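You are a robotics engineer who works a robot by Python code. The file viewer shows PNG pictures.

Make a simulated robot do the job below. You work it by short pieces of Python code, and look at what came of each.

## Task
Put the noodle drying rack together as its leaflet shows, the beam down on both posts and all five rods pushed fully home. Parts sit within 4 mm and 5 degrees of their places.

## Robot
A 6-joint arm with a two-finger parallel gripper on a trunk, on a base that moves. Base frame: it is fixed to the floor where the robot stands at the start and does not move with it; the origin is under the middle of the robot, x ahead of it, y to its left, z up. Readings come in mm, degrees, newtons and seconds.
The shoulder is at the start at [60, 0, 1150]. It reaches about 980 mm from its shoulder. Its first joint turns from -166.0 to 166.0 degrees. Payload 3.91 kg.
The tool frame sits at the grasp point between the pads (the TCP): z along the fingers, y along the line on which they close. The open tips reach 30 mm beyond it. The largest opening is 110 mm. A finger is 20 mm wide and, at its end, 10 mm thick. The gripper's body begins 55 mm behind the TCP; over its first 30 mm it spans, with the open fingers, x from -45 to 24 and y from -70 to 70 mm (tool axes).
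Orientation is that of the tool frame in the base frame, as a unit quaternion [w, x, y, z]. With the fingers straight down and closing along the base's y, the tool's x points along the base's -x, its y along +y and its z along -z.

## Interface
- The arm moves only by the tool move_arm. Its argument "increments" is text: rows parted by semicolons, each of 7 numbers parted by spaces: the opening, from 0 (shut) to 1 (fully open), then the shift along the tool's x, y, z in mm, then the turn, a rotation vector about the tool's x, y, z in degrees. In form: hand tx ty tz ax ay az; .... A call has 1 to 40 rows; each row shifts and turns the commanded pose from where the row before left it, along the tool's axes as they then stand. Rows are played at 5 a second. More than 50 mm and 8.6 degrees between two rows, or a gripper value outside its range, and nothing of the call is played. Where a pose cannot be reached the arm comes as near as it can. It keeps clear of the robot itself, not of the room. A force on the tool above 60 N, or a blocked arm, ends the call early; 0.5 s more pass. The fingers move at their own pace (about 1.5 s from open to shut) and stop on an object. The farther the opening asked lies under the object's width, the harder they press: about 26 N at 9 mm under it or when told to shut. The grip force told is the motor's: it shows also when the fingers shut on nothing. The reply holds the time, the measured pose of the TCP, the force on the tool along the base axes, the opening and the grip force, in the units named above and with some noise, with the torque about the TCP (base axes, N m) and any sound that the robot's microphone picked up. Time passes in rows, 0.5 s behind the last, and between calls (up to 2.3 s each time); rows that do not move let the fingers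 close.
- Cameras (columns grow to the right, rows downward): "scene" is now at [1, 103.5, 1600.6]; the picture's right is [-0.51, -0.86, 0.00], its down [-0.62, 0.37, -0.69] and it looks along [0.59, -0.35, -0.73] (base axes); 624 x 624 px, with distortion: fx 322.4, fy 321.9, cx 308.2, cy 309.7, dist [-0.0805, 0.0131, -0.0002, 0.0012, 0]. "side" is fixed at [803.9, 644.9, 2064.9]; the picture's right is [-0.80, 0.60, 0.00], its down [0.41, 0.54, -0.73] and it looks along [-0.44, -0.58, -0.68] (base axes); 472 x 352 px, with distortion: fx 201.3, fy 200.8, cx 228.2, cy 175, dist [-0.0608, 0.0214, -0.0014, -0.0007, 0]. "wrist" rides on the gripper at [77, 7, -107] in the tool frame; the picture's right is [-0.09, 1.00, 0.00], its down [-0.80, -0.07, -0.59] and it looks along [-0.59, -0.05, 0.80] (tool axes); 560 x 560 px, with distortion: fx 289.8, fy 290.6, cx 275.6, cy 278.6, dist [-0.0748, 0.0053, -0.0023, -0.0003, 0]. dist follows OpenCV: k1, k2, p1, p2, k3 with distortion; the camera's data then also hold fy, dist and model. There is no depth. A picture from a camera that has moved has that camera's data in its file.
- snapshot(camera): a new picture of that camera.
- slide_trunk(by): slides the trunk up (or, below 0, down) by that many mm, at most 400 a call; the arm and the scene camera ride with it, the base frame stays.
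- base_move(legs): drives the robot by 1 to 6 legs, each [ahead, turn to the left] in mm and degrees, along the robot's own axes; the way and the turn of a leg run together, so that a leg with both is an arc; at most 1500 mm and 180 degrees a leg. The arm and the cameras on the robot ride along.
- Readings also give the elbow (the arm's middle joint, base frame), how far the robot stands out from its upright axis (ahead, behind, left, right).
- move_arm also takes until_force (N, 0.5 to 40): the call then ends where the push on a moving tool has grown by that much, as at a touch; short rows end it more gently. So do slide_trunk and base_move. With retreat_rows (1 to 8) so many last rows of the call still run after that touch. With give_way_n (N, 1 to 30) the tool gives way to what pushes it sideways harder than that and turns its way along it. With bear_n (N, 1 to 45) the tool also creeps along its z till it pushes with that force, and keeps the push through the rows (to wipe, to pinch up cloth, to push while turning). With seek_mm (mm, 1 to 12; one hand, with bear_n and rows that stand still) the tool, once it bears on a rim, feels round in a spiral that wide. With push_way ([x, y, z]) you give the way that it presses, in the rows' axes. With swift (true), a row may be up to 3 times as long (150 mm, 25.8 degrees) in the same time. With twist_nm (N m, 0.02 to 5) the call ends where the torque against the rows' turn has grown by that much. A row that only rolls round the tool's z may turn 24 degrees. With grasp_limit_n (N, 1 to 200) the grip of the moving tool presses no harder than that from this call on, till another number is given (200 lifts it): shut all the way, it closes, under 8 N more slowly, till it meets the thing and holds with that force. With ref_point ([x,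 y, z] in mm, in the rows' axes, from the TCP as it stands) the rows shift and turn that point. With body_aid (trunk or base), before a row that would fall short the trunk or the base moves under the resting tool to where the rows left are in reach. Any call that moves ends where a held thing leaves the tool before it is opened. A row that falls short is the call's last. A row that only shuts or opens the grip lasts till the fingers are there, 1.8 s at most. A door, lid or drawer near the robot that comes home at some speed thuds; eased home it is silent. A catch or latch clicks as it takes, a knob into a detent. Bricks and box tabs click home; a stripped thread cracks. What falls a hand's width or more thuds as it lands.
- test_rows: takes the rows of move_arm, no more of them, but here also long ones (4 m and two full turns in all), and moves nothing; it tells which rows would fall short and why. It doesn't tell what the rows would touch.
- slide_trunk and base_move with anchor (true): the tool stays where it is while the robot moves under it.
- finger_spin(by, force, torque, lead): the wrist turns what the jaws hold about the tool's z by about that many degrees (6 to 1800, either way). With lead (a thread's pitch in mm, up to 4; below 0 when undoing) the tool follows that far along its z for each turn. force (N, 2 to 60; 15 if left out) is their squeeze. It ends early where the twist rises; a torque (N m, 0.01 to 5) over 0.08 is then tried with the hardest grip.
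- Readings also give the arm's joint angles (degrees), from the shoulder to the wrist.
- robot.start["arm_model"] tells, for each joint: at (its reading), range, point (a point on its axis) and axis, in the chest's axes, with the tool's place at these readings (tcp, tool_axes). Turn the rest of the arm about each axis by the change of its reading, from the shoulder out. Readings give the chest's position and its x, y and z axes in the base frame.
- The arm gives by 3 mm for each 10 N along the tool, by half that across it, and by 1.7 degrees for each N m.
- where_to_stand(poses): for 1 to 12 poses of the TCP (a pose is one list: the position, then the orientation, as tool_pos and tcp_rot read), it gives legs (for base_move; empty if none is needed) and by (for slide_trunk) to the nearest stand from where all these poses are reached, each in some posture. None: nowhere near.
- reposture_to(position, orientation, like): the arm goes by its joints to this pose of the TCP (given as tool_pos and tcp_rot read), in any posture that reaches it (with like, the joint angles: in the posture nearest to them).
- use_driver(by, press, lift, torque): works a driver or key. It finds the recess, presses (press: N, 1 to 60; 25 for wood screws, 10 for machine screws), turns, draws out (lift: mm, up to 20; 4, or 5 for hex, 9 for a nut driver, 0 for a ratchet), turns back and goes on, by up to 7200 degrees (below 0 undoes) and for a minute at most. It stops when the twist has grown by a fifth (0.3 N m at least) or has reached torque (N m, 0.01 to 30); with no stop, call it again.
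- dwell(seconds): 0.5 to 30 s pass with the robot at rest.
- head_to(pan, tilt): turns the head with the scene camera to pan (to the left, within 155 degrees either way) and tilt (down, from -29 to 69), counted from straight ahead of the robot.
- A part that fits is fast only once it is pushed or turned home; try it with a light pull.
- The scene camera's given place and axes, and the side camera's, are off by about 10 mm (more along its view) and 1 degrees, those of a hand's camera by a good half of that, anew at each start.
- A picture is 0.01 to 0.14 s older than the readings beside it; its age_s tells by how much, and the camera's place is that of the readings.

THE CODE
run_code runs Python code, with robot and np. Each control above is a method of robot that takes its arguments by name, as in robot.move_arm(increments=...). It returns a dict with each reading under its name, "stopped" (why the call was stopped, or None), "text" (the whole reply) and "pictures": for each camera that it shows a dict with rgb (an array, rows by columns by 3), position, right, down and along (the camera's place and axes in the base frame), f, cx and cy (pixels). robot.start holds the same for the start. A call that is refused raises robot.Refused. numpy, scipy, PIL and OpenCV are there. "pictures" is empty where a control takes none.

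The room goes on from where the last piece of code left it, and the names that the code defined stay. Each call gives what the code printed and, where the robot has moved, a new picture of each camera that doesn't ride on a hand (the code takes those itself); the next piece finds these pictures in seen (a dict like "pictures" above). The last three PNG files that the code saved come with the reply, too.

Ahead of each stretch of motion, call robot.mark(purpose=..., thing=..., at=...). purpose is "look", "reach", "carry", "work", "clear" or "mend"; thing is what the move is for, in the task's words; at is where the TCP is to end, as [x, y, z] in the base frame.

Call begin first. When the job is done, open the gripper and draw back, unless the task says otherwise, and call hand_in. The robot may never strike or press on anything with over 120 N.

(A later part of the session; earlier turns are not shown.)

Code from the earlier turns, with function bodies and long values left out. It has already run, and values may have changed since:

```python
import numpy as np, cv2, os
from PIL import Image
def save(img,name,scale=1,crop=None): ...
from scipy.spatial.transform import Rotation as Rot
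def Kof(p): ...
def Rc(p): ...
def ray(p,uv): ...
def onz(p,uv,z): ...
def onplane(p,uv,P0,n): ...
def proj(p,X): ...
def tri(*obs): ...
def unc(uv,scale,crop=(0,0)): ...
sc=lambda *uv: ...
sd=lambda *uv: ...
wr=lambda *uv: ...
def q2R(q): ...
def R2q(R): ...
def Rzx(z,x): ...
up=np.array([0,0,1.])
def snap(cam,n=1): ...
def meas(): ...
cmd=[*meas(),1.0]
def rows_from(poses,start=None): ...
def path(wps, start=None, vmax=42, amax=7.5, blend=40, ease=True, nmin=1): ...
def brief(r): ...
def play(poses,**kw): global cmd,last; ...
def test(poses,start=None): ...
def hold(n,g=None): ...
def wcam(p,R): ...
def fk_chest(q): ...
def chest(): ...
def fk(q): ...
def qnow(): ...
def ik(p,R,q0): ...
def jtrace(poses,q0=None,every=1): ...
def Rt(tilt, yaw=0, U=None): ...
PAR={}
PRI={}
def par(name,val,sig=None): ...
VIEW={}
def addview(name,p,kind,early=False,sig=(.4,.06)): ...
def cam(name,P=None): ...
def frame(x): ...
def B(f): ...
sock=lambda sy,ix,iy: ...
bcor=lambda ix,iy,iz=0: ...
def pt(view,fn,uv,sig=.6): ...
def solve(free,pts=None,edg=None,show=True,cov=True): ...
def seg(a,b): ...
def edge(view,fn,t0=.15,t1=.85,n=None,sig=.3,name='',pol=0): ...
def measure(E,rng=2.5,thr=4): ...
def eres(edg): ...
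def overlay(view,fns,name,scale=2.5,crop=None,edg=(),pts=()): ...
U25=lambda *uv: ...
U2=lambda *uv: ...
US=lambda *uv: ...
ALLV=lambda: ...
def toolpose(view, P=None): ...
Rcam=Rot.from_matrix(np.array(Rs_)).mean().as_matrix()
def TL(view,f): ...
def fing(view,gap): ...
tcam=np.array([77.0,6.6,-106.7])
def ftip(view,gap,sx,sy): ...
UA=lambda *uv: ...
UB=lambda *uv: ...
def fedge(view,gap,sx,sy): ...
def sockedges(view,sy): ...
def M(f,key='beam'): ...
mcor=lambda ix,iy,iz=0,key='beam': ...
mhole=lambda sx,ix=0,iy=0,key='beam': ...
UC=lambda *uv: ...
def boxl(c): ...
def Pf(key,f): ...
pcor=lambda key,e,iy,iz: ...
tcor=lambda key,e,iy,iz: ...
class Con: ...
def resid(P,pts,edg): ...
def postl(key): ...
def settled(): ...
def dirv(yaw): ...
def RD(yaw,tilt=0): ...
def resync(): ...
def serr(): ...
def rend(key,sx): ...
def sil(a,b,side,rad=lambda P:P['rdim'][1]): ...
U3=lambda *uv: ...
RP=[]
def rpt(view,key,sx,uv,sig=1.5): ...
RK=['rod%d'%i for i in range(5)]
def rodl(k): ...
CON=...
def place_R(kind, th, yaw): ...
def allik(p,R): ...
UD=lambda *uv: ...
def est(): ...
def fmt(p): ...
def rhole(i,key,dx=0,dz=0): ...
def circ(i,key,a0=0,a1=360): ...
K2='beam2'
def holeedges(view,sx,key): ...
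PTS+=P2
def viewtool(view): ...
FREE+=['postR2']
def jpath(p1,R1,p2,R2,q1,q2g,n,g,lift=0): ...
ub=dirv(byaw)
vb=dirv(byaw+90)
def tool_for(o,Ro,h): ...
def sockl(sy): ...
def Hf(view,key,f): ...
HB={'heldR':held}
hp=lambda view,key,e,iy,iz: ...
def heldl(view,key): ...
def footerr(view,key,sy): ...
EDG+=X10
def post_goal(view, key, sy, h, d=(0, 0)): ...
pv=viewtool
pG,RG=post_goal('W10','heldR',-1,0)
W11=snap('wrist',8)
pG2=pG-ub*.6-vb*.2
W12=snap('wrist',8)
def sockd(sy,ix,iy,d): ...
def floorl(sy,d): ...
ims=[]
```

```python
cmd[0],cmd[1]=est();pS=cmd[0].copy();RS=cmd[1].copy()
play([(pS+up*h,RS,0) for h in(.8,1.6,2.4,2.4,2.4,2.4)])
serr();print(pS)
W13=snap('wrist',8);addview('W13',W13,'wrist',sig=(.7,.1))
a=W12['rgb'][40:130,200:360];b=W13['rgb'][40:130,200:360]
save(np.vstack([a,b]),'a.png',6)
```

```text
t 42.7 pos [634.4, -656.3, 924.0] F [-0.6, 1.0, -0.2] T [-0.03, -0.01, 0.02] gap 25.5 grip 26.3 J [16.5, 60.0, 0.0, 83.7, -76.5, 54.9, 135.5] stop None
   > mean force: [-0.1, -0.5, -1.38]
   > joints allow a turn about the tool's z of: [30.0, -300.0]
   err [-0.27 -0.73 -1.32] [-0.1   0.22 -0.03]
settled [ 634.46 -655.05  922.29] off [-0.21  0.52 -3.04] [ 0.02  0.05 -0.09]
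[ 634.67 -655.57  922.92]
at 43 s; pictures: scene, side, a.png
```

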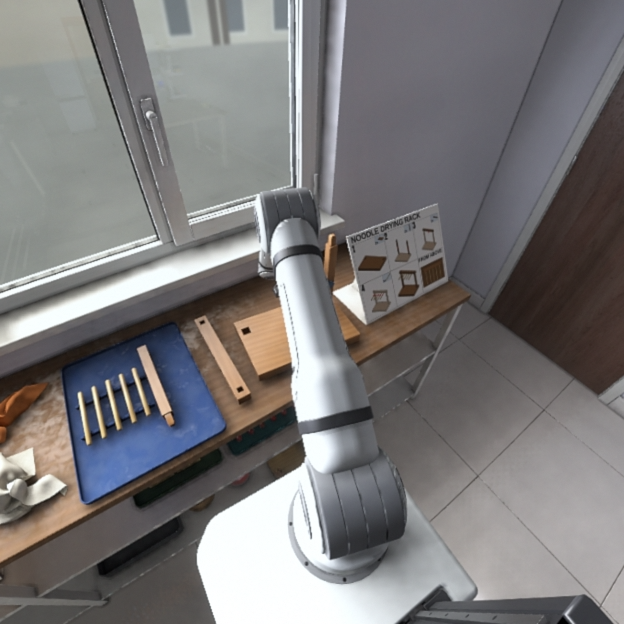

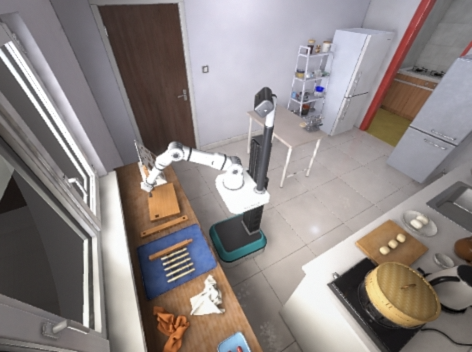

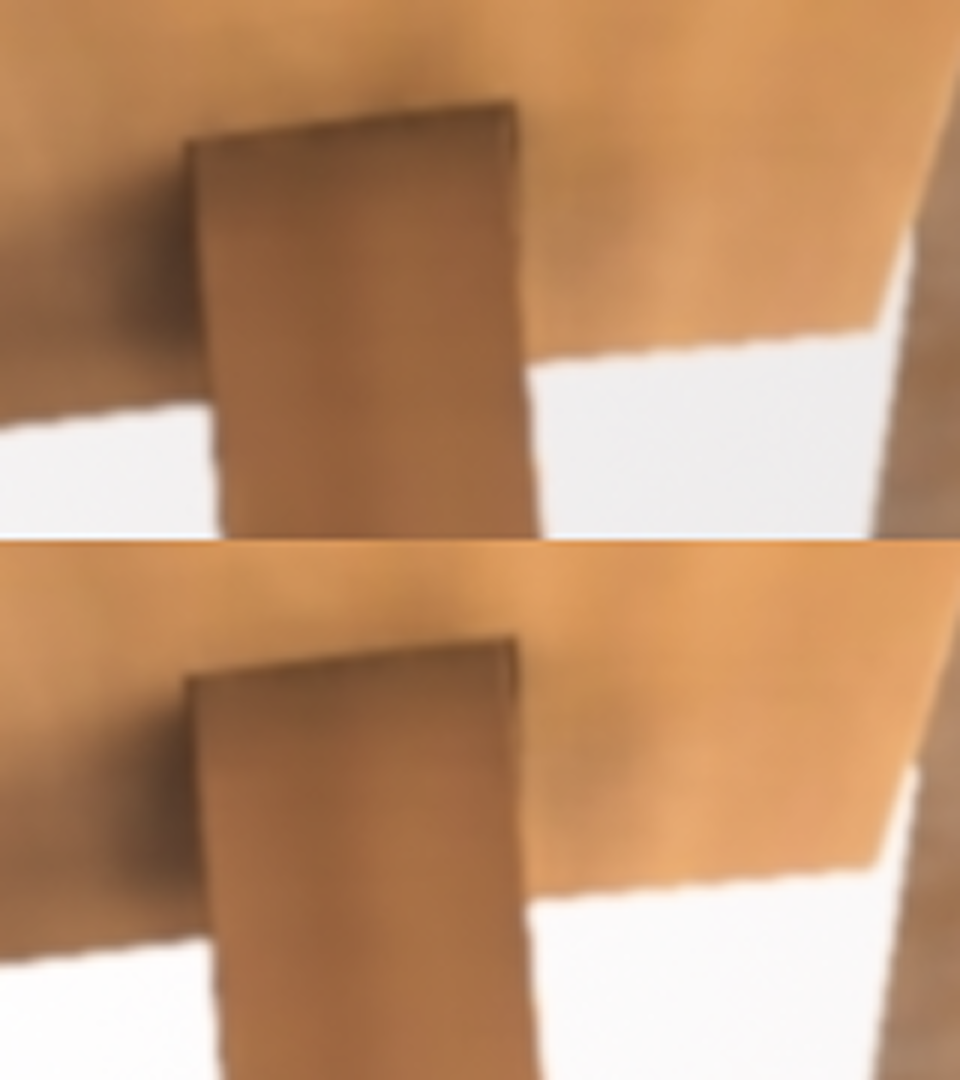

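```python
play([(pS+up*h,RS,0) for h in(3.4,4.4,4.4,4.4,4.4)])
serr();print(pS)
W14=snap('wrist',8);addview('W14',W14,'wrist',sig=(.7,.1))
a=W12['rgb'][40:130,200:360];b=W14['rgb'][40:130,200:360]
save(np.vstack([a,b]),'a.png',6)
```

```text
t 43.8 pos [634.6, -656.5, 925.9] F [0.3, -1.4, -0.8] T [0.0, -0.01, -0.01] gap 25.5 grip 26.1 J [16.5, 59.6, 0.0, 83.9, -76.4, 54.9, 135.2] stop None
   > mean force: [0.06, -0.21, -1.12]
   > joints allow a turn about the tool's z of: [30.0, -300.0]
   err [-0.07 -0.93 -1.42] [-0.    0.09 -0.06]
settled [ 634.72 -655.61  924.58] off [ 0.06 -0.04 -2.75] [ 0.26  0.06 -0.15]
[ 634.67 -655.57  922.92]
at 44 s; pictures: scene, side, a.png
```

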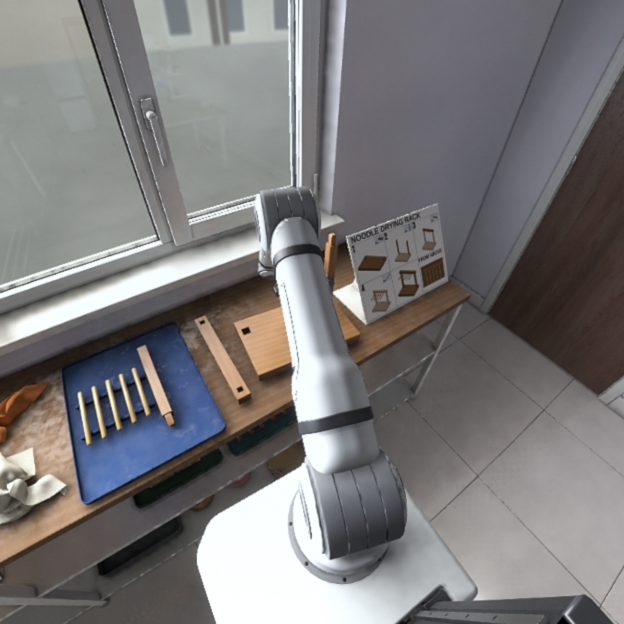

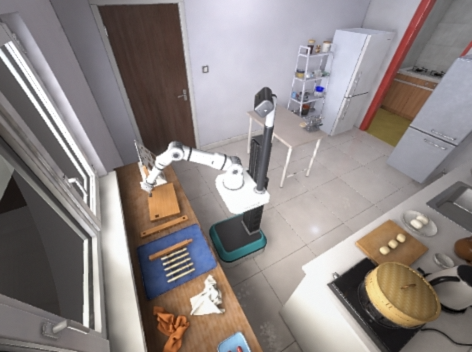

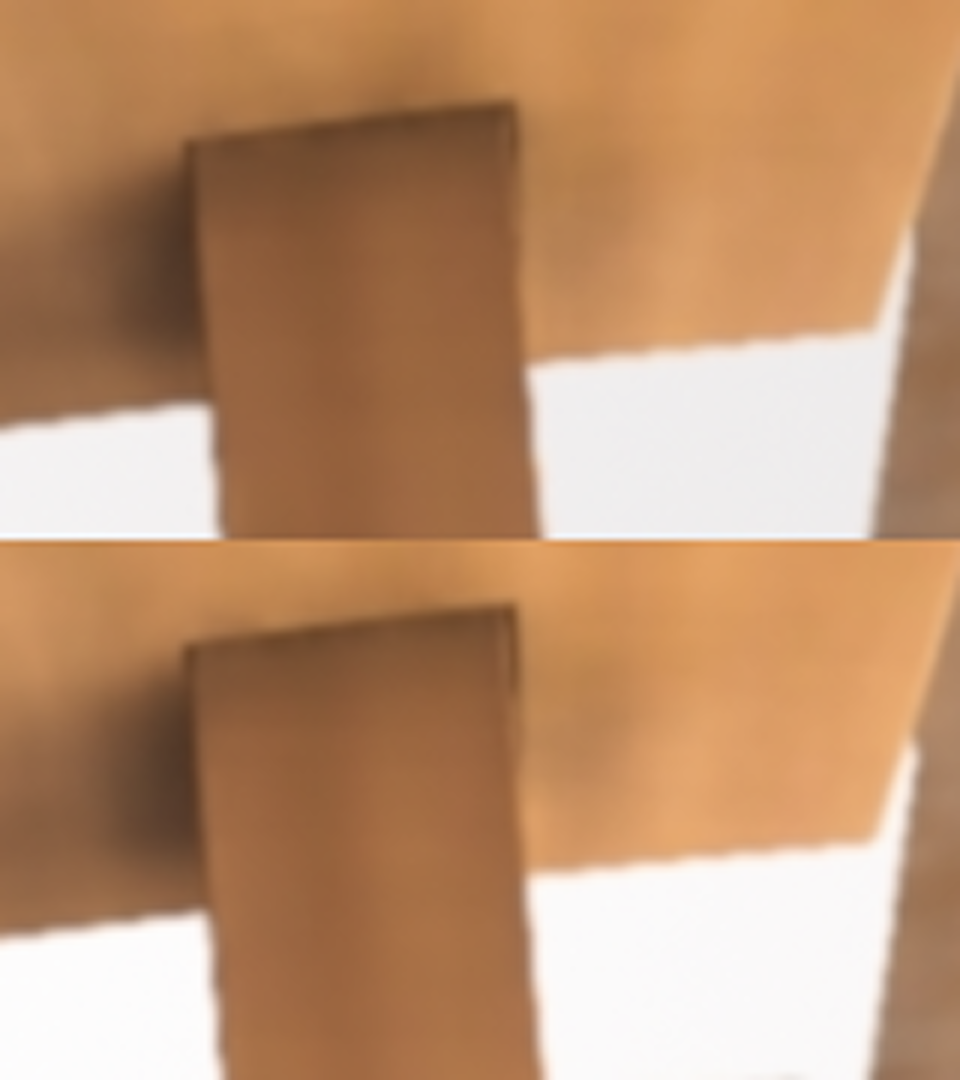

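```python
XX=[]
for vw in('W11','W12','W14'):
    PAR['v_'+vw]=PAR['v_W10'].copy()
    X=[edge(vw,seg(bcor(-1,-1),bcor(1,-1)),.03,.25,name='R1'),edge(vw,seg(bcor(-1,-1),bcor(1,-1)),.86,.97,name='R2'),edge(vw,seg(bcor(1,-1),bcor(1,1)),.03,.13,name='far'),edge(vw,seg(bcor(-1,-1),bcor(-1,1)),.005,.035,name='near'),edge(vw,seg(sock(-1,-1,1),sock(-1,1,1)),.2,.8,name='sock',sig=.6)]
    for E in X:measure(E,3.5,3)
    solve(['v_'+vw],[],X,show=0);eres(X);print(vw,PAR['v_'+vw]);footerr(vw,'heldR',-1);XX+=X
```

```text
W11 R1 20 0.04 0.16 | W11 R2 13 0.02 0.09 | W11 far 17 -0.13 0.69 | W11 near 4 0.10 0.27 | W11 sock 10 -0.02 0.08 | 
W11 [ 0.3  -0.37  1.33 -0.02  0.05  0.05]
foot-socket (board axes) [ 0.51 -1.14 -7.26] lean deg [-0.1   0.14] twist -0.2667107924076504
W12 R1 19 -0.09 0.50 | W12 R2 13 -0.05 0.12 | W12 far 15 -0.09 0.56 | W12 near 4 0.01 0.10 | W12 sock 10 0.33 0.05 | 
W12 [ 0.49  0.38  1.15 -0.01 -0.01  0.06]
foot-socket (board axes) [  0.64  -0.24 -23.79] lean deg [-0.41 -0.06] twist -0.3128821373163646
W14 R1 19 -0.13 0.73 | W14 R2 13 -0.01 0.11 | W14 far 15 -0.19 0.84 | W14 near 5 0.01 0.08 | W14 sock 10 0.22 0.06 | 
W14 [ 0.55  1.05  1.09 -0.04 -0.02  0.06]
foot-socket (board axes) [  0.29  -0.26 -20.69] lean deg [-0.29 -0.28] twist -0.3751954163504365
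at 44 s; pictures: none, as the robot has not moved
```

```python
c0=cmd[0].copy()
play([(c0-up*h,RS,0) for h in(2,4,6,8,10,12,14,16)],until_force=30)
serr()
W15=snap('wrist',8)
cmd[0],cmd[1]=est();pS2=cmd[0].copy();RS=cmd[1].copy();print(pS,pS2)
play([(pS2+up*h,RS,0) for h in(1.3,2.6,3.9,3.9,3.9,3.9)]);serr()
W16=snap('wrist',8)
save(np.hstack([np.vstack([a['rgb'][40:130,200:360] for a in(W12,W15)]),np.vstack([a['rgb'][40:130,200:360] for a in(W14,W16)])]),'a.png',5)
```

```text
t 45.9 pos [634.1, -655.3, 920.9] F [-1.8, 1.8, 21.5] T [-0.21, 0.31, -0.06] gap 25.9 grip 26.3 J [16.3, 60.9, 0.0, 83.0, -77.1, 55.5, 136.0] stop None
   > joints allow a turn about the tool's z of: [30.0, -310.0]
   err [-0.57  0.27  9.58] [-0.82  0.32 -0.03]
settled [ 635.15 -654.78  920.02] off [0.48 0.79 8.69] [-0.74  0.27 -0.14]
[ 634.67 -655.57  922.92] [ 634.62 -655.04  920.46]
t 47.1 pos [633.6, -655.4, 920.9] F [-0.1, -0.9, 11.5] T [-0.28, 0.14, -0.02] gap 25.7 grip 26.0 J [16.3, 60.6, 0.0, 83.6, -77.4, 55.3, 136.4] stop None
   > mean force: [-0.04, -0.16, 11.72]
   > joints allow a turn about the tool's z of: [30.0, -300.0]
   err [-1.02 -0.36 -3.46] [ 0.34 -0.21  0.07]
settled [ 634.4  -653.85  919.63] off [-0.22  1.19 -4.73] [ 0.23 -0.25  0.02]
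at 47 s; pictures: scene, side, a.png
```

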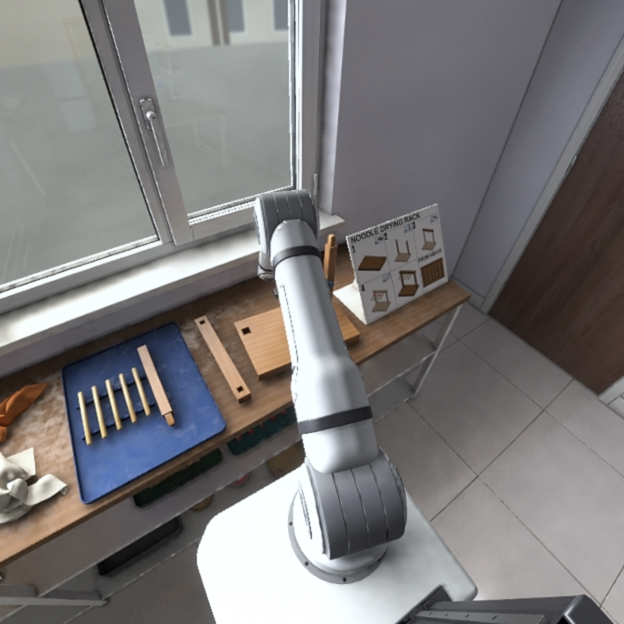

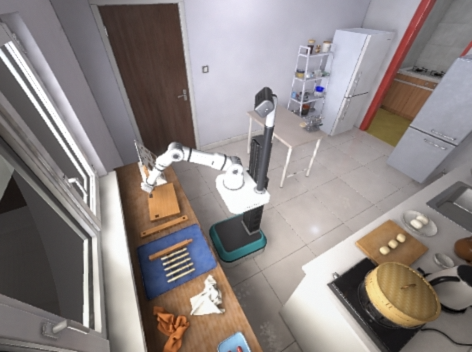

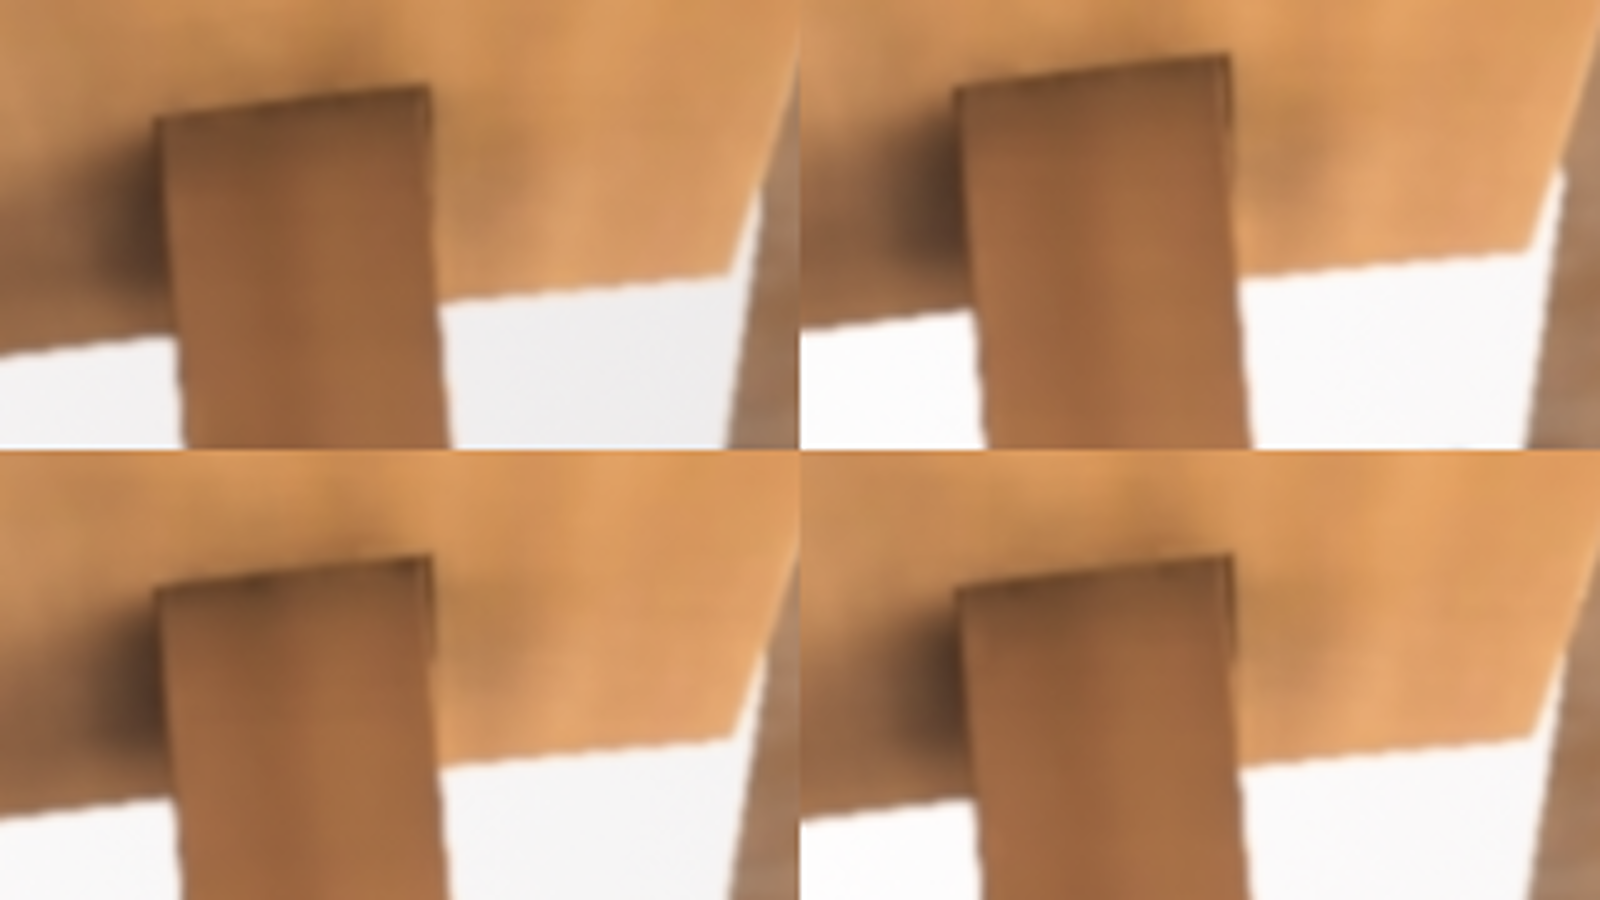

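```python
S4=snap('scene',12)
c0=cmd[0].copy();RS=cmd[1].copy()
play([(c0+up*h,RS,0) for h in(2.3,4.6,6.8,6.8,6.8,6.8)]);serr()
W17=snap('wrist',8);S5=snap('scene',12)
save(np.hstack([a['rgb'][215:300,310:350] for a in(S4,S5)]),'a.png',12)
```

```text
t 48.4 pos [634.5, -657.5, 920.7] F [0.4, 0.0, -1.1] T [0.07, -0.02, 0.0] gap 25.7 grip 25.7 J [16.6, 60.2, 0.0, 83.6, -76.5, 54.6, 135.4] stop None
   > mean force: [-0.14, 0.82, -1.35]
   > joints allow a turn about the tool's z of: [30.0, -300.0]
   err [ -0.12  -2.46 -10.46] [ 1.02 -0.27  0.13]
settled [ 633.58 -656.4   920.81] off [ -1.04  -1.36 -10.35] [ 1.1  -0.28 -0.08]
at 48 s; pictures: scene, side, a.png
```

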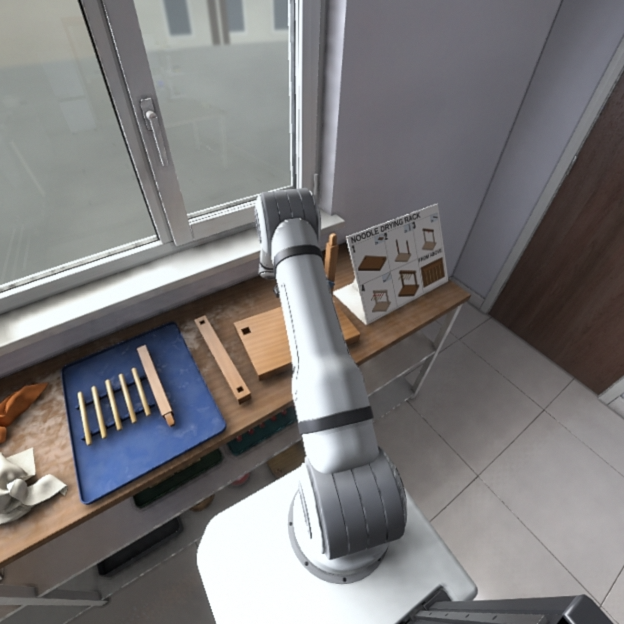

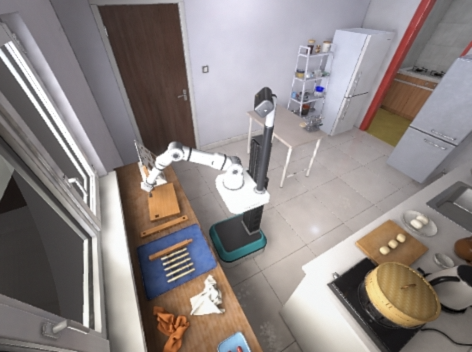

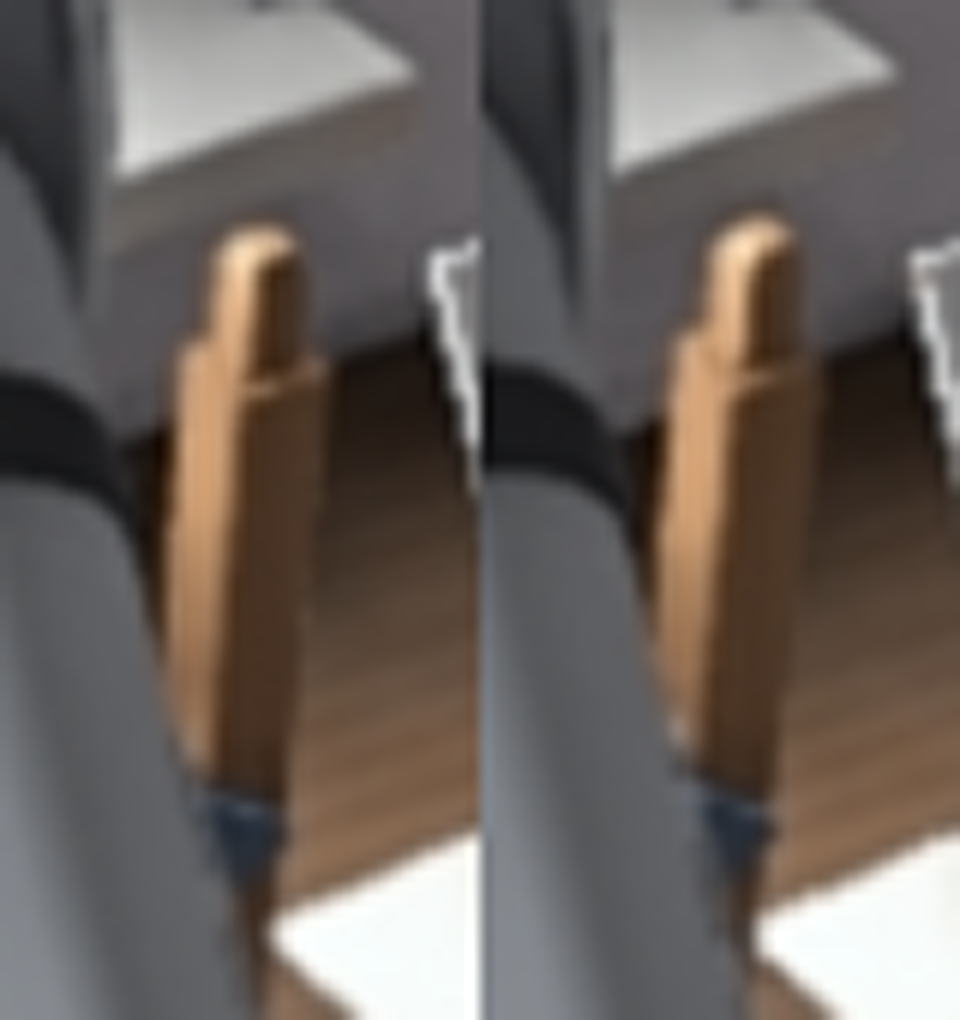

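```python
ut=dirv(-9.2)
for vw,uvs,U_ in [('W6',[(912,330),(975,328)],U25),('W5',[(1025,357),(1025,745),(1150,752)],U3)]:
    for uv in uvs:
        X=onz(cam(vw),U_(*uv),798);print(vw,X,'t',X@ut,'lat',(X-PAR['postL'][:3])@dirv(PAR['postL'][3]-90))
po=PAR['postL'].copy();ax=dirv(po[3]);THL=30;DGL=137
RgL=RD(po[3]-180,THL);pgL=po[:3]+ax*(DGL+20.0*np.tan(np.radians(THL)))+up*20.0
print(pgL,pgL@ut,allik(pgL,RgL),allik(pgL+up*45,RgL))
cmd[0],cmd[1]=est()
p0=cmd[0]-up*1.5;R0=cmd[1].copy();p1=p0-R0[:,2]*35+vb*25
jp=jpath(p1,R0,pgL+up*75,RgL,qnow(),np.array([-26,52,105,-125,13,148.]),10,.4,lift=0)
for p,R,g in jp:print(p,R[:,2],p+R@tcam)
ppL=path([(p1,R0,.45)]+jp+[(pgL+up*42,RgL,.38)],start=(p0,R0,.45),blend=30,vmax=42,amax=7.5)
print(len(ppL));jtrace(ppL,every=2);test(ppL)
```

```text
W6 [678.16 -66.05 798.  ] t 679.9916069027269 lat 22.011391714473536
W6 [680.76 -53.98 798.  ] t 680.6333592243724 lat 34.3332646289805
W5 [678.72 -66.58 798.  ] t 680.6334287484991 lat 21.56750561132894
W5 [771.79 -78.51 798.  ] t 774.4176885352496 lat 23.82083650816596
W5 [782.56 -45.65 798.  ] t 779.7918922678019 lat 57.931073532040664
[727.86 -95.9  817.27] 733.8314913457575 [array([ -25.97,   56.86,  106.08, -134.65,   15.53,  155.31]), array([-25.97,  56.86, 106.11,  45.25, -15.55, -24.58])] [array([-25.97,  50.99, 108.42,  55.97, -13.28, -35.64]), array([ -25.97,   50.99,  108.39, -123.91,   13.27,  144.23])]
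[ 682.44 -567.88  936.66] [-0.08 -0.8  -0.6 ] [ 702.62 -437.7   938.64]
[ 712.75 -525.22  933.23] [ 0.05 -0.78 -0.62] [ 710.53 -393.61  938.65]
[ 738.32 -477.92  929.24] [ 0.18 -0.75 -0.64] [ 713.85 -348.81  938.69]
[ 758.25 -426.68  924.71] [ 0.29 -0.68 -0.67] [ 712.44 -303.97  938.83]
[ 771.71 -372.4   919.72] [ 0.38 -0.6  -0.7 ] [ 706.23 -259.74  939.14]
[ 778.09 -316.14  914.35] [ 0.45 -0.51 -0.73] [ 695.3  -216.83  939.69]
[ 776.97 -259.08  908.75] [ 0.5  -0.4  -0.76] [ 679.86 -175.92  940.58]
[ 768.14 -202.49  903.08] [ 0.53 -0.29 -0.8 ] [ 660.22 -137.65  941.89]
[ 751.67 -147.67  897.51] [ 0.52 -0.18 -0.83] [ 636.82 -102.6   943.72]
[727.86 -95.9  892.27] [ 0.49 -0.08 -0.87] [610.2  -71.27 946.17]
18
0 [ 637.57 -644.31  924.23] [ 15.45  59.57  84.47 -75.86  55.23 136.03] e0.0 dq1
2 [ 665.06 -587.08  938.11] [  9.82  56.63  88.05 -75.14  55.13 136.55] e0.0 dq3
4 [ 710.48 -527.2   933.37] [  4.35  55.17  91.38 -80.97  48.55 136.08] e0.0 dq3
6 [ 746.15 -457.62  927.44] [ -1.12  53.71  94.68 -86.82  41.96 135.61] e0.0 dq3
8 [ 769.18 -380.53  920.45] [ -6.58  52.25  97.99 -92.66  35.37 135.13] e0.0 dq3
10 [ 777.56 -300.55  912.82] [-11.94  50.82 101.22 -98.4   28.91 134.67] e0.0 dq3
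12 [ 770.88 -220.96  904.93] [ -17.2    49.42  104.4  -104.04   22.55  134.21] e0.0 dq3
14 [ 749.12 -143.92  897.13] [ -22.47   48.02  107.58 -109.7    16.18  133.75] e0.0 dq3
16 [727.86 -95.9  873.62] [ -25.97   49.53  108.85 -120.26   12.74  140.48] e0.0 dq7
17 [727.86 -95.9  859.27] [ -25.97   51.38  108.26 -124.8    13.41  145.15] e0.0 dq5
every row is in reach
at 48 s; pictures: scene, side
```

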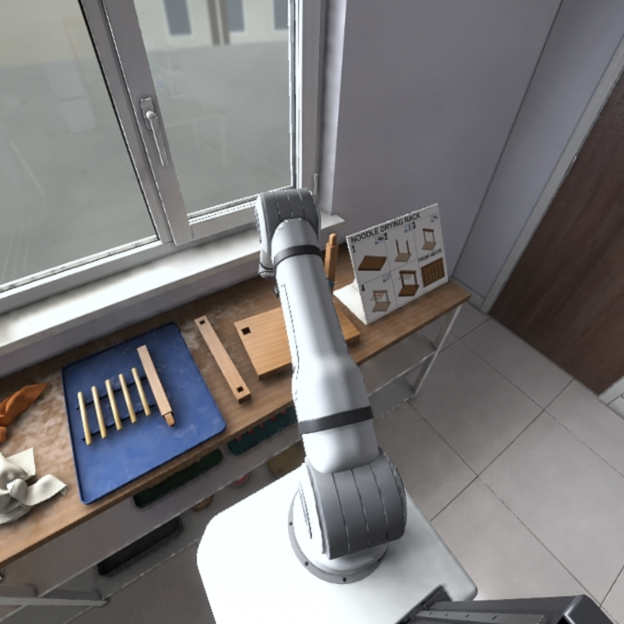

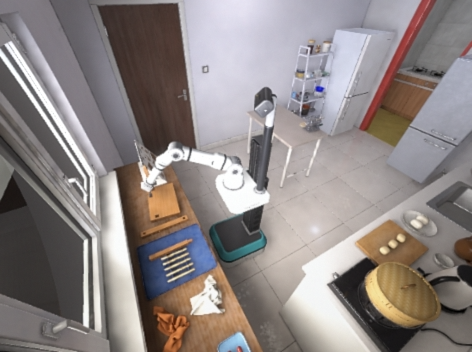

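```python
robot.mark(purpose='clear',thing='first post',at=fmt(p1))
play([(p0,R0,0),(p0,R0,0.45),(p0,R0,0.45)]+ppL[:2])
robot.mark(purpose='reach',thing='second post',at=fmt(pgL))
play(ppL[2:]+ppL[-1:]);serr()
W18=snap('wrist',8);addview('W18',W18,'wrist',sig=(.7,.1))
S6=snap('scene',12);addview('S6',S6,'scene');D2=snap('side',12)
overlay('W18',postl('postL')+sum([rodl(k) for k in RK],[]),'a.png',2.5)
save(S6['rgb'],'b.png',8,(290,220,370,320))
```

```text
t 50.3 pos [644.9, -616.7, 936.4] F [0.5, 0.0, 0.7] T [0.01, 0.02, -0.03] gap 49.7 grip 0.1 J [12.8, 57.5, 0.0, 86.6, -74.4, 56.5, 136.4] stop None
   > joints allow a turn about the tool's z of: [30.0, -310.0]
   err [-1.06  1.04  2.46] [-0.11  0.13  0.11]
t 54.2 pos [723.4, -93.3, 857.0] F [0.5, 0.2, -0.3] T [0.0, 0.01, -0.02] gap 41.7 grip 0.1 J [-26.4, 51.4, 0.0, 108.8, -125.6, 14.0, 146.2] stop None
   > joints allow a turn about the tool's z of: [30.0, -320.0]
   err [-4.46  2.6  -2.27] [-0.33  0.03  0.16]
settled [723.16 -93.69 856.78] off [-4.71  2.21 -2.49] [-0.28  0.11  0.  ]
at 54 s; pictures: scene, side, a.png, b.png
```

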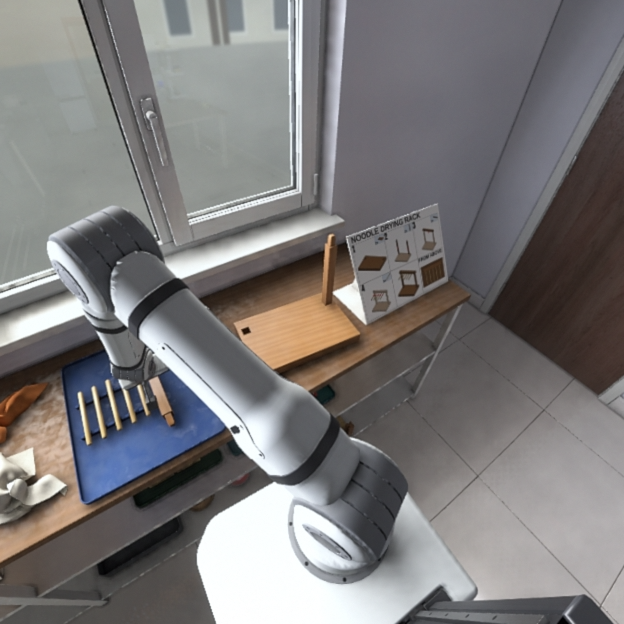

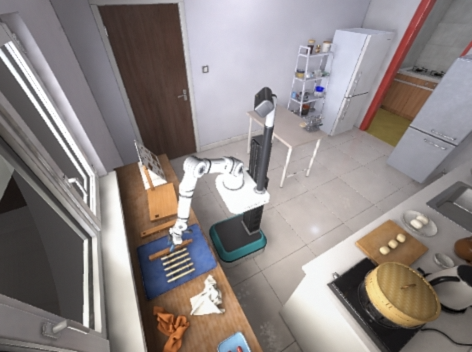

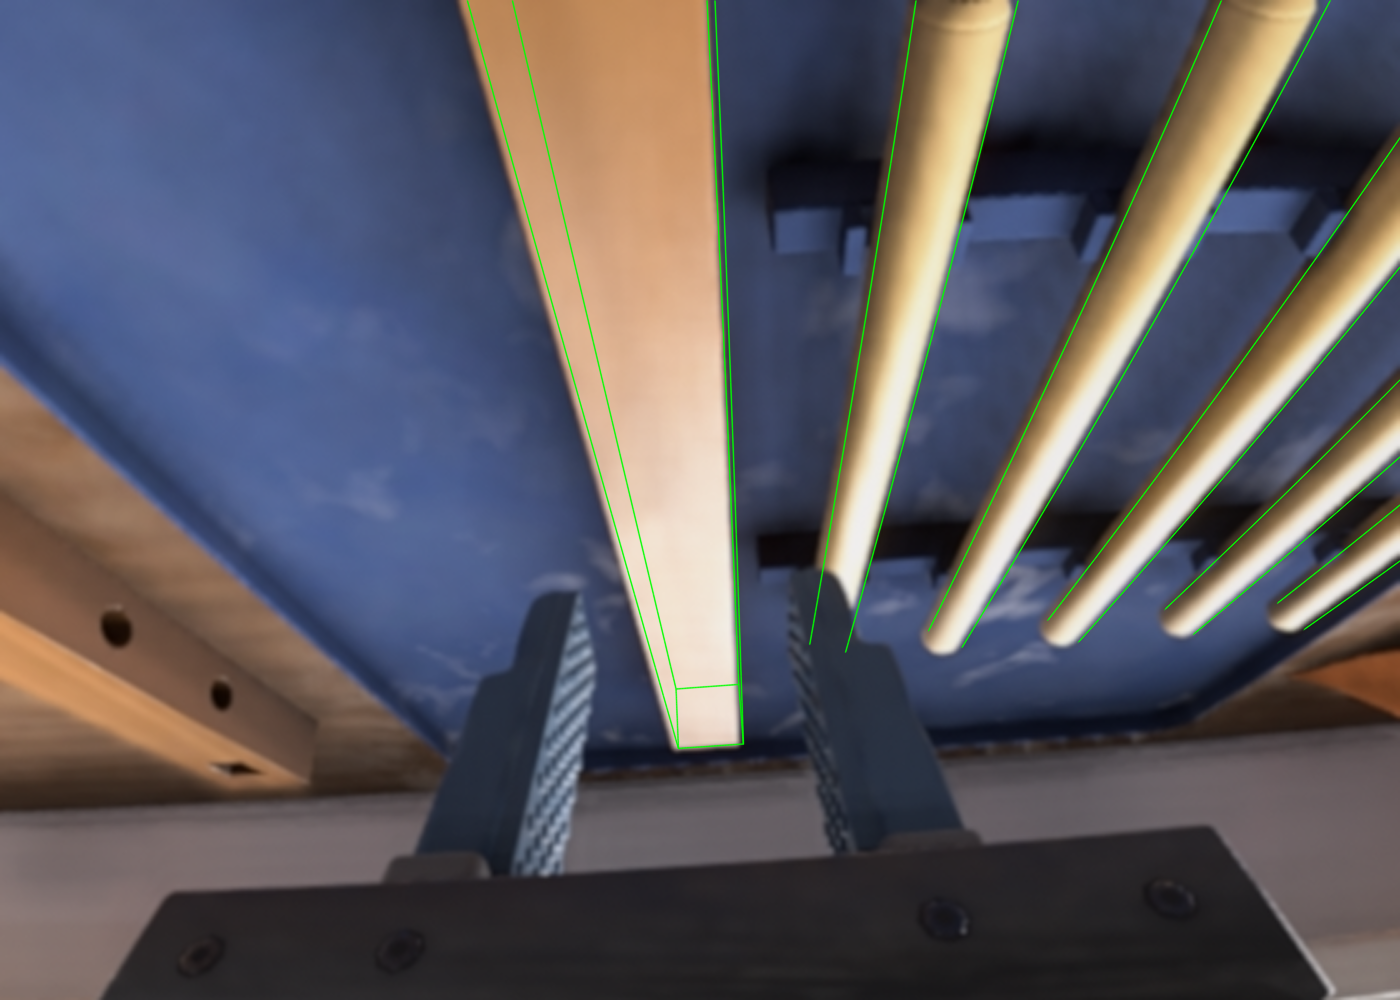

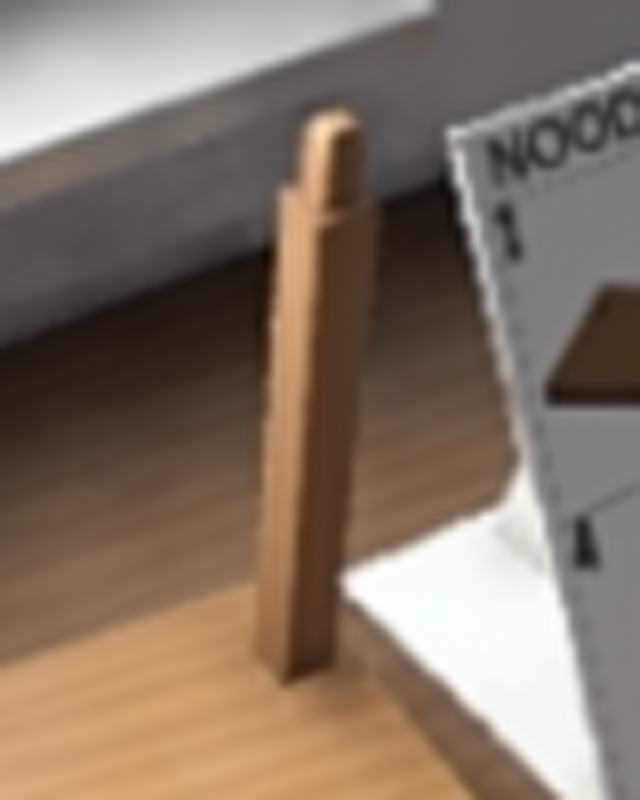

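```python
X18=[edge('W18',seg(pcor('postL',0,-1,1),pcor('postL',1,-1,1)),.03,.8,name='pL1'),edge('W18',seg(pcor('postL',0,1,1),pcor('postL',1,1,1)),.03,.8,name='pL2'),edge('W18',seg(pcor('postL',0,1,1),pcor('postL',0,-1,1)),name='pLe')]
for i in range(5):
    X18.append(edge('W18',sil(rend('rod%d'%i,-1),rend('rod%d'%i,1),-1),[.1,.1,.3,.55,.7][i],.7 if i==0 else .94,name='r%d'%i,sig=.6))
X18+=[edge('W18',seg(mcor(-1,1,0,K2),mcor(1,1,0,K2)),.66,.97,name='bL'),edge('W18',seg(mcor(-1,-1,0,K2),mcor(1,-1,0,K2)),.75,.97,name='bR')]
for E in X18:measure(E,4,3)
pt('W18',rhole(1,K2),U25(116,628),.8);pt('W18',rhole(2,K2),U25(221,694),.8);pt('W18',mhole(1,0,0,K2),U25(236,768),1.);pt('W18',mcor(1,1,0,K2),U25(310,784),1.)
EDG+=X18
solve(FREE+RK+['rdim']+ALLV(),PTS+RP,EDG,show=0);eres(X18)
for k in('v_W18','c_wrist','postL','board','beam2','rod0','rod4'):print(k,PAR[k])
a,b=viewtool('W18');print(a,est()[0])
cmd[0]=(a*2+est()[0])/3;cmd[1]=Rot.from_matrix([b,est()[1]]).mean().as_matrix()
po=PAR['postL'].copy();ax=dirv(po[3])
RgL=RD(po[3]-180,THL);pgL=po[:3]+ax*(DGL+20.5*np.tan(np.radians(THL)))+up*20.5
pp=path([(pgL+up*18,RgL,0.36),(pgL,RgL,0.36)],vmax=20,blend=6)
pp+=[(pgL,RgL,0.36),(pgL,RgL,0.0),(pgL,RgL,0.0)]
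play(pp);serr()
W19=snap('wrist',8);addview('W19',W19,'wrist',sig=(.7,.1))
overlay('W19',postl('postL')+sum([rodl(k) for k in RK],[]),'a.png',2.5)
```

```text
W18 pL1 20 0.04 0.12 | W18 pL2 20 0.08 0.19 | W18 pLe 6 -0.05 0.10 | W18 r0 20 0.30 0.26 | W18 r1 20 -0.17 0.15 | W18 r2 20 0.07 0.14 | W18 r3 20 -0.03 0.20 | W18 r4 11 -0.10 0.07 | W18 bL 20 0.28 0.27 | W18 bR 18 -0.01 1.24 | 
v_W18 [ 0.5  -0.15 -0.28  0.03  0.13  0.02]
c_wrist [ 0.42 -4.13  0.84 -0.36 -0.06  0.38]
postL [ 874.63 -118.73  797.56  171.26]
board [ 668.57 -535.78  814.57  -15.58]
beam2 [ 693.76 -287.94  809.38   -9.55]
rod0 [731.94 -54.36 803.88  -9.27]
rod4 [756.41  95.1  803.87  -9.94]
[723.   -92.84 856.72] [723.28 -93.5  856.89]
t 56.8 pos [728.7, -97.2, 818.3] F [0.2, 0.3, 1.1] T [-0.05, -0.22, -0.02] gap 25.6 grip 25.9 J [-25.6, 56.6, 0.0, 106.2, -135.9, 15.5, 156.1] stop None
   > mean force: [0.05, 0.18, 0.46]
   > joints allow a turn about the tool's z of: [20.0, -330.0]
   err [ 1.18 -1.09  0.24] [ 0.13 -0.23  0.23]
settled [729.12 -99.76 818.53] off [ 1.6  -3.66  0.47] [-0.03 -0.26  0.12]
at 57 s; pictures: scene, side, a.png
```

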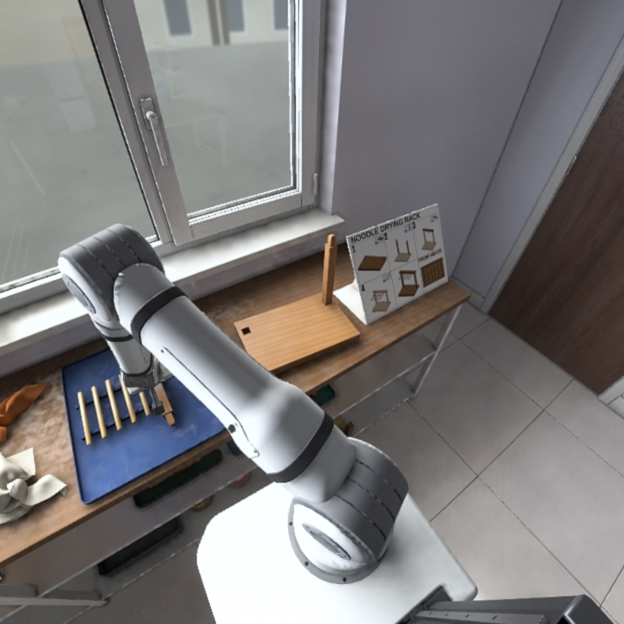

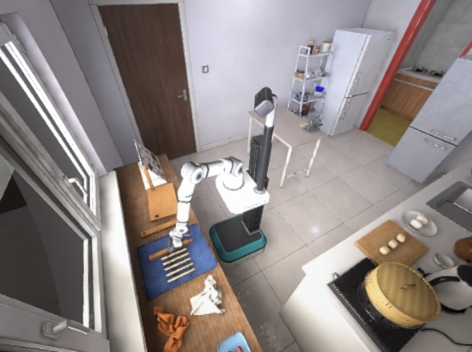

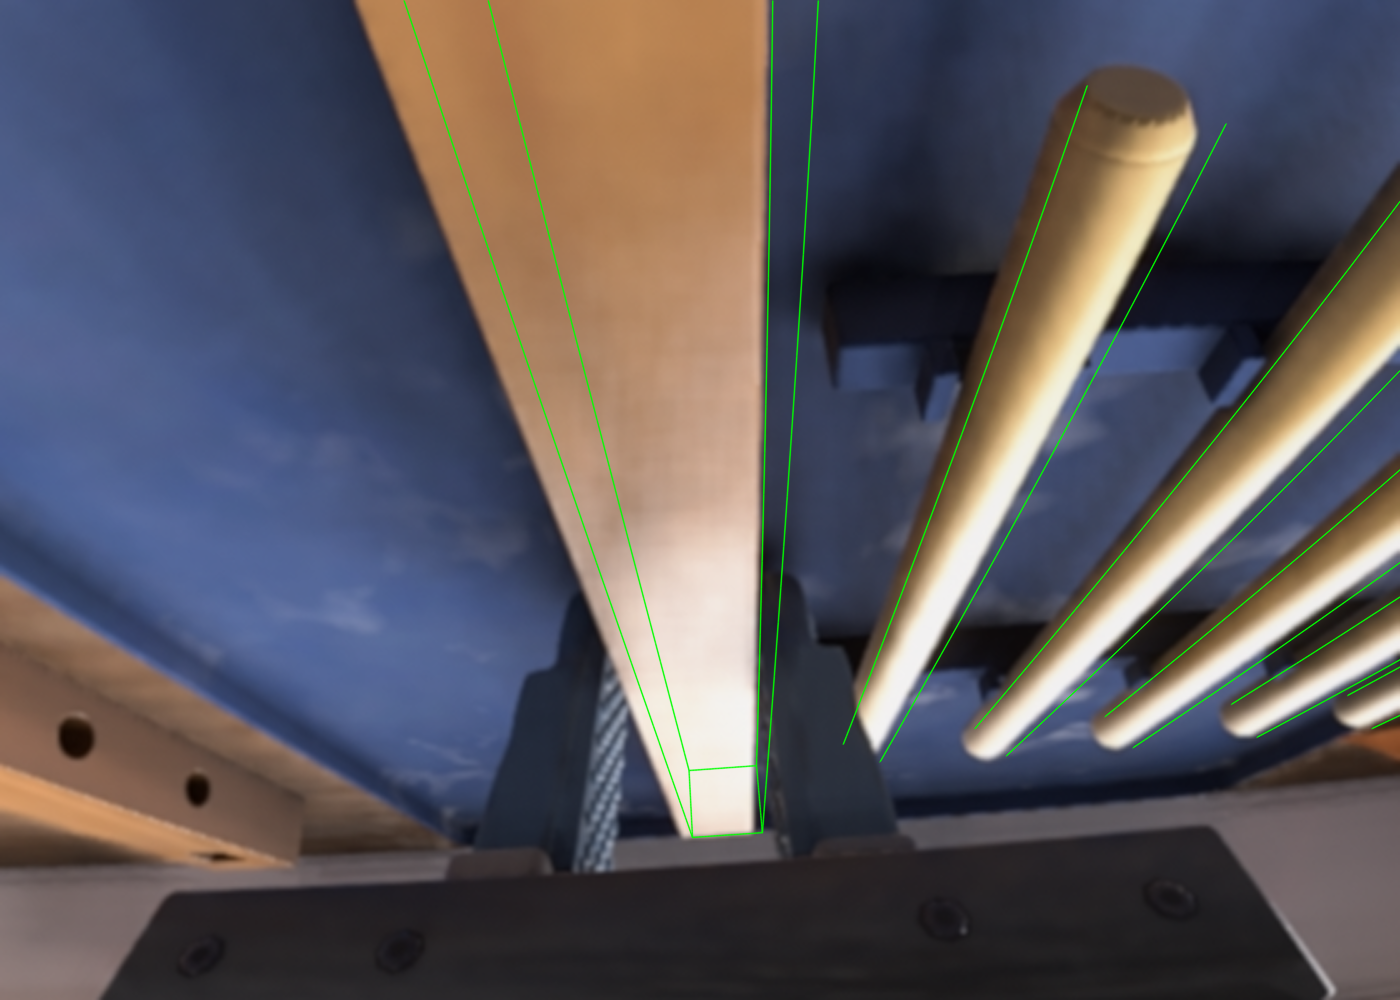

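```python
def recentre(view,p,R=None,sig=(.6,.1)):
    # set the prior of a wrist view to a better estimate of the tool's pose
    p0,R0=toolpose(view);R=R0 if R is None else R
    Rc0=R0@Rcam;d=np.r_[Rc0.T@((p+R@tcam)-(p0+R0@tcam)),np.degrees(Rot.from_matrix(Rc0.T@R@Rcam).as_rotvec())]
    PAR['v_'+view]=d.copy();PRI['v_'+view]=(d,np.array([sig[0]]*3+[sig[1]]*3))
recentre('W19',np.array([728.5,-97.1,818.3]),est()[1])
par('postL2',PAR['postL'].copy());PAR['postL2'][1]-=1
CON.append(lambda P:(P['postL2'][2]-P['postL'][2])/.1)
P19=[('W19',pcor('postL2',0,1,1),np.array(U25(682,837)),1.),('W19',pcor('postL2',0,-1,1),np.array(U25(754,832)),1.)]
X19=[edge('W19',seg(pcor('postL2',0,-1,1),pcor('postL2',1,-1,1)),.03,.88,name='pL1'),edge('W19',seg(pcor('postL2',0,1,1),pcor('postL2',1,1,1)),.03,.88,name='pL2'),edge('W19',seg(pcor('postL2',0,1,1),pcor('postL2',0,-1,1)),name='pLe')]
for i in range(4):
    X19.append(edge('W19',sil(rend('rod%d'%i,-1),rend('rod%d'%i,1),-1),[.1,.3,.55,.75][i],.7 if i==0 else .94,name='r%d'%i,sig=.6))
X19+=[edge('W19',seg(mcor(-1,1,0,K2),mcor(1,1,0,K2)),.7,.97,name='bL')]
P19+=[('W19',rhole(1,K2),np.array(U25(76,737)),.8),('W19',rhole(2,K2),np.array(U25(198,790)),.8)]
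for it in range(2):
    for E in X19:measure(E,8 if it==0 else 3,3)
    solve(['v_W19','postL2'],P19,X19,show=2*it)
eres(X19)
pT,RT=viewtool('W19');o,Rp=frame(PAR['postL2'])
HB['heldL']=heldL=(RT.T@(o-pT),RT.T@Rp);par('heldL',np.zeros(6),[.5,.3,.5,.3,.5,.4]);print(pT,heldL)
sL=sock(1,0,0)(PAR);byaw=PAR['board'][3];ub=dirv(byaw);vb=dirv(byaw+90)
Rpost=np.array([up,np.cross(vb,up),vb]).T
pP,RP_=tool_for(sL+up*14,Rpost,heldL);print(pP,allik(pP,RP_))
cmd[0]=pT;cmd[1]=Rot.from_matrix([RT,est()[1]]).mean().as_matrix()
p1=cmd[0]+up*85
jp=jpath(p1,cmd[1],pP+up*25,RP_,np.array([-26,48,108,-112,12,132.]),np.array([-10,57,84,-61,73,-37.]),12,0,lift=20)
for p,R,g in jp:print(p,'foot',p+R@heldL[0],'top',p+R@(heldL[0]+heldL[1][:,0]*290),'cam',p+R@tcam)
```

```text
rms 0.29
v_W19 [ 1.61 -0.04 -1.13  0.    0.09  0.06] +- [0.25 0.33 0.44 0.07 0.07 0.06]
postL2 [ 875.51 -120.6   797.56  171.2 ] +- [1.23 0.43 0.09 0.1 ]
W19 pL1 20 -0.06 0.24 | W19 pL2 20 0.08 0.22 | W19 pLe 6 -0.02 0.09 | W19 r0 20 0.23 0.26 | W19 r1 20 -0.21 0.20 | W19 r2 20 -0.20 0.08 | W19 r3 12 0.12 0.14 | W19 bL 18 0.09 0.16 | 
[728.5  -97.78 819.02] (array([-117.68,   -0.7 ,   93.52]), array([[ 0.86,  0.  , -0.5 ],
       [ 0.  , -1.  ,  0.  ],
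       [-0.5 , -0.  , -0.86]]))
[ 713.26 -375.3   977.35] [array([-11.71,  56.51,  83.51, -59.15,  76.09, -39.96]), array([-11.73,  56.51,  83.52, 120.85, -76.1 , 140.06])]
[ 749.85 -125.17  918.21] foot [ 899.   -138.31  904.87] top [ 609.99 -119.68  889.66] cam [ 628.18 -102.77  963.53]
[ 766.44 -154.09  932.58] foot [ 916.26 -158.49  921.12] top [ 626.8  -163.8   904.09] cam [ 643.09 -133.02  973.8 ]
[ 778.16 -183.74  946.48] foot [ 927.61 -181.47  930.51] top [ 638.73 -206.41  925.26] cam [ 654.82 -162.83  987.83]
[ 785.06 -213.38  959.37] foot [ 932.93 -207.47  933.  ] top [ 646.04 -245.41  951.99] cam [ 663.48 -190.91 1004.89]
[ 787.33 -242.23  970.79] foot [ 931.65 -236.32  929.16] top [ 649.86 -279.21  982.61] cam [ 669.65 -216.22 1024.01]
[ 785.3  -269.61  980.43] foot [ 922.95 -267.28  920.07] top [ 651.89 -306.97 1015.22] cam [ 674.31 -238.14 1044.06]
[ 779.42 -294.88  988.14] foot [ 906.03 -298.99  907.22] top [ 654.1  -328.77 1047.74] cam [ 678.64 -256.58 1063.87]
[ 770.23 -317.52  993.91] foot [ 880.44 -329.5   892.4 ] top [ 658.3  -345.52 1078.14] cam [ 683.76 -271.98 1082.27]
[ 758.34 -337.11  997.88] foot [ 846.36 -356.51  877.58] top [ 665.76 -358.83 1104.47] cam [ 690.52 -285.21 1098.2 ]
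[ 744.43 -353.36 1000.32] foot [ 804.81 -377.74  864.84] top [ 676.92 -370.59 1125.02] cam [ 699.3  -297.33 1110.7 ]
[ 729.17 -366.09 1001.65] foot [ 757.67 -391.28  856.22] top [ 691.29 -382.57 1138.39] cam [ 709.95 -309.43 1119.03]
[ 713.26 -375.3  1002.35] foot [ 707.55 -395.99  853.57] top [ 707.55 -395.99 1143.57] cam [ 721.79 -322.28 1122.66]
at 57 s; pictures: none, as the robot has not moved
```

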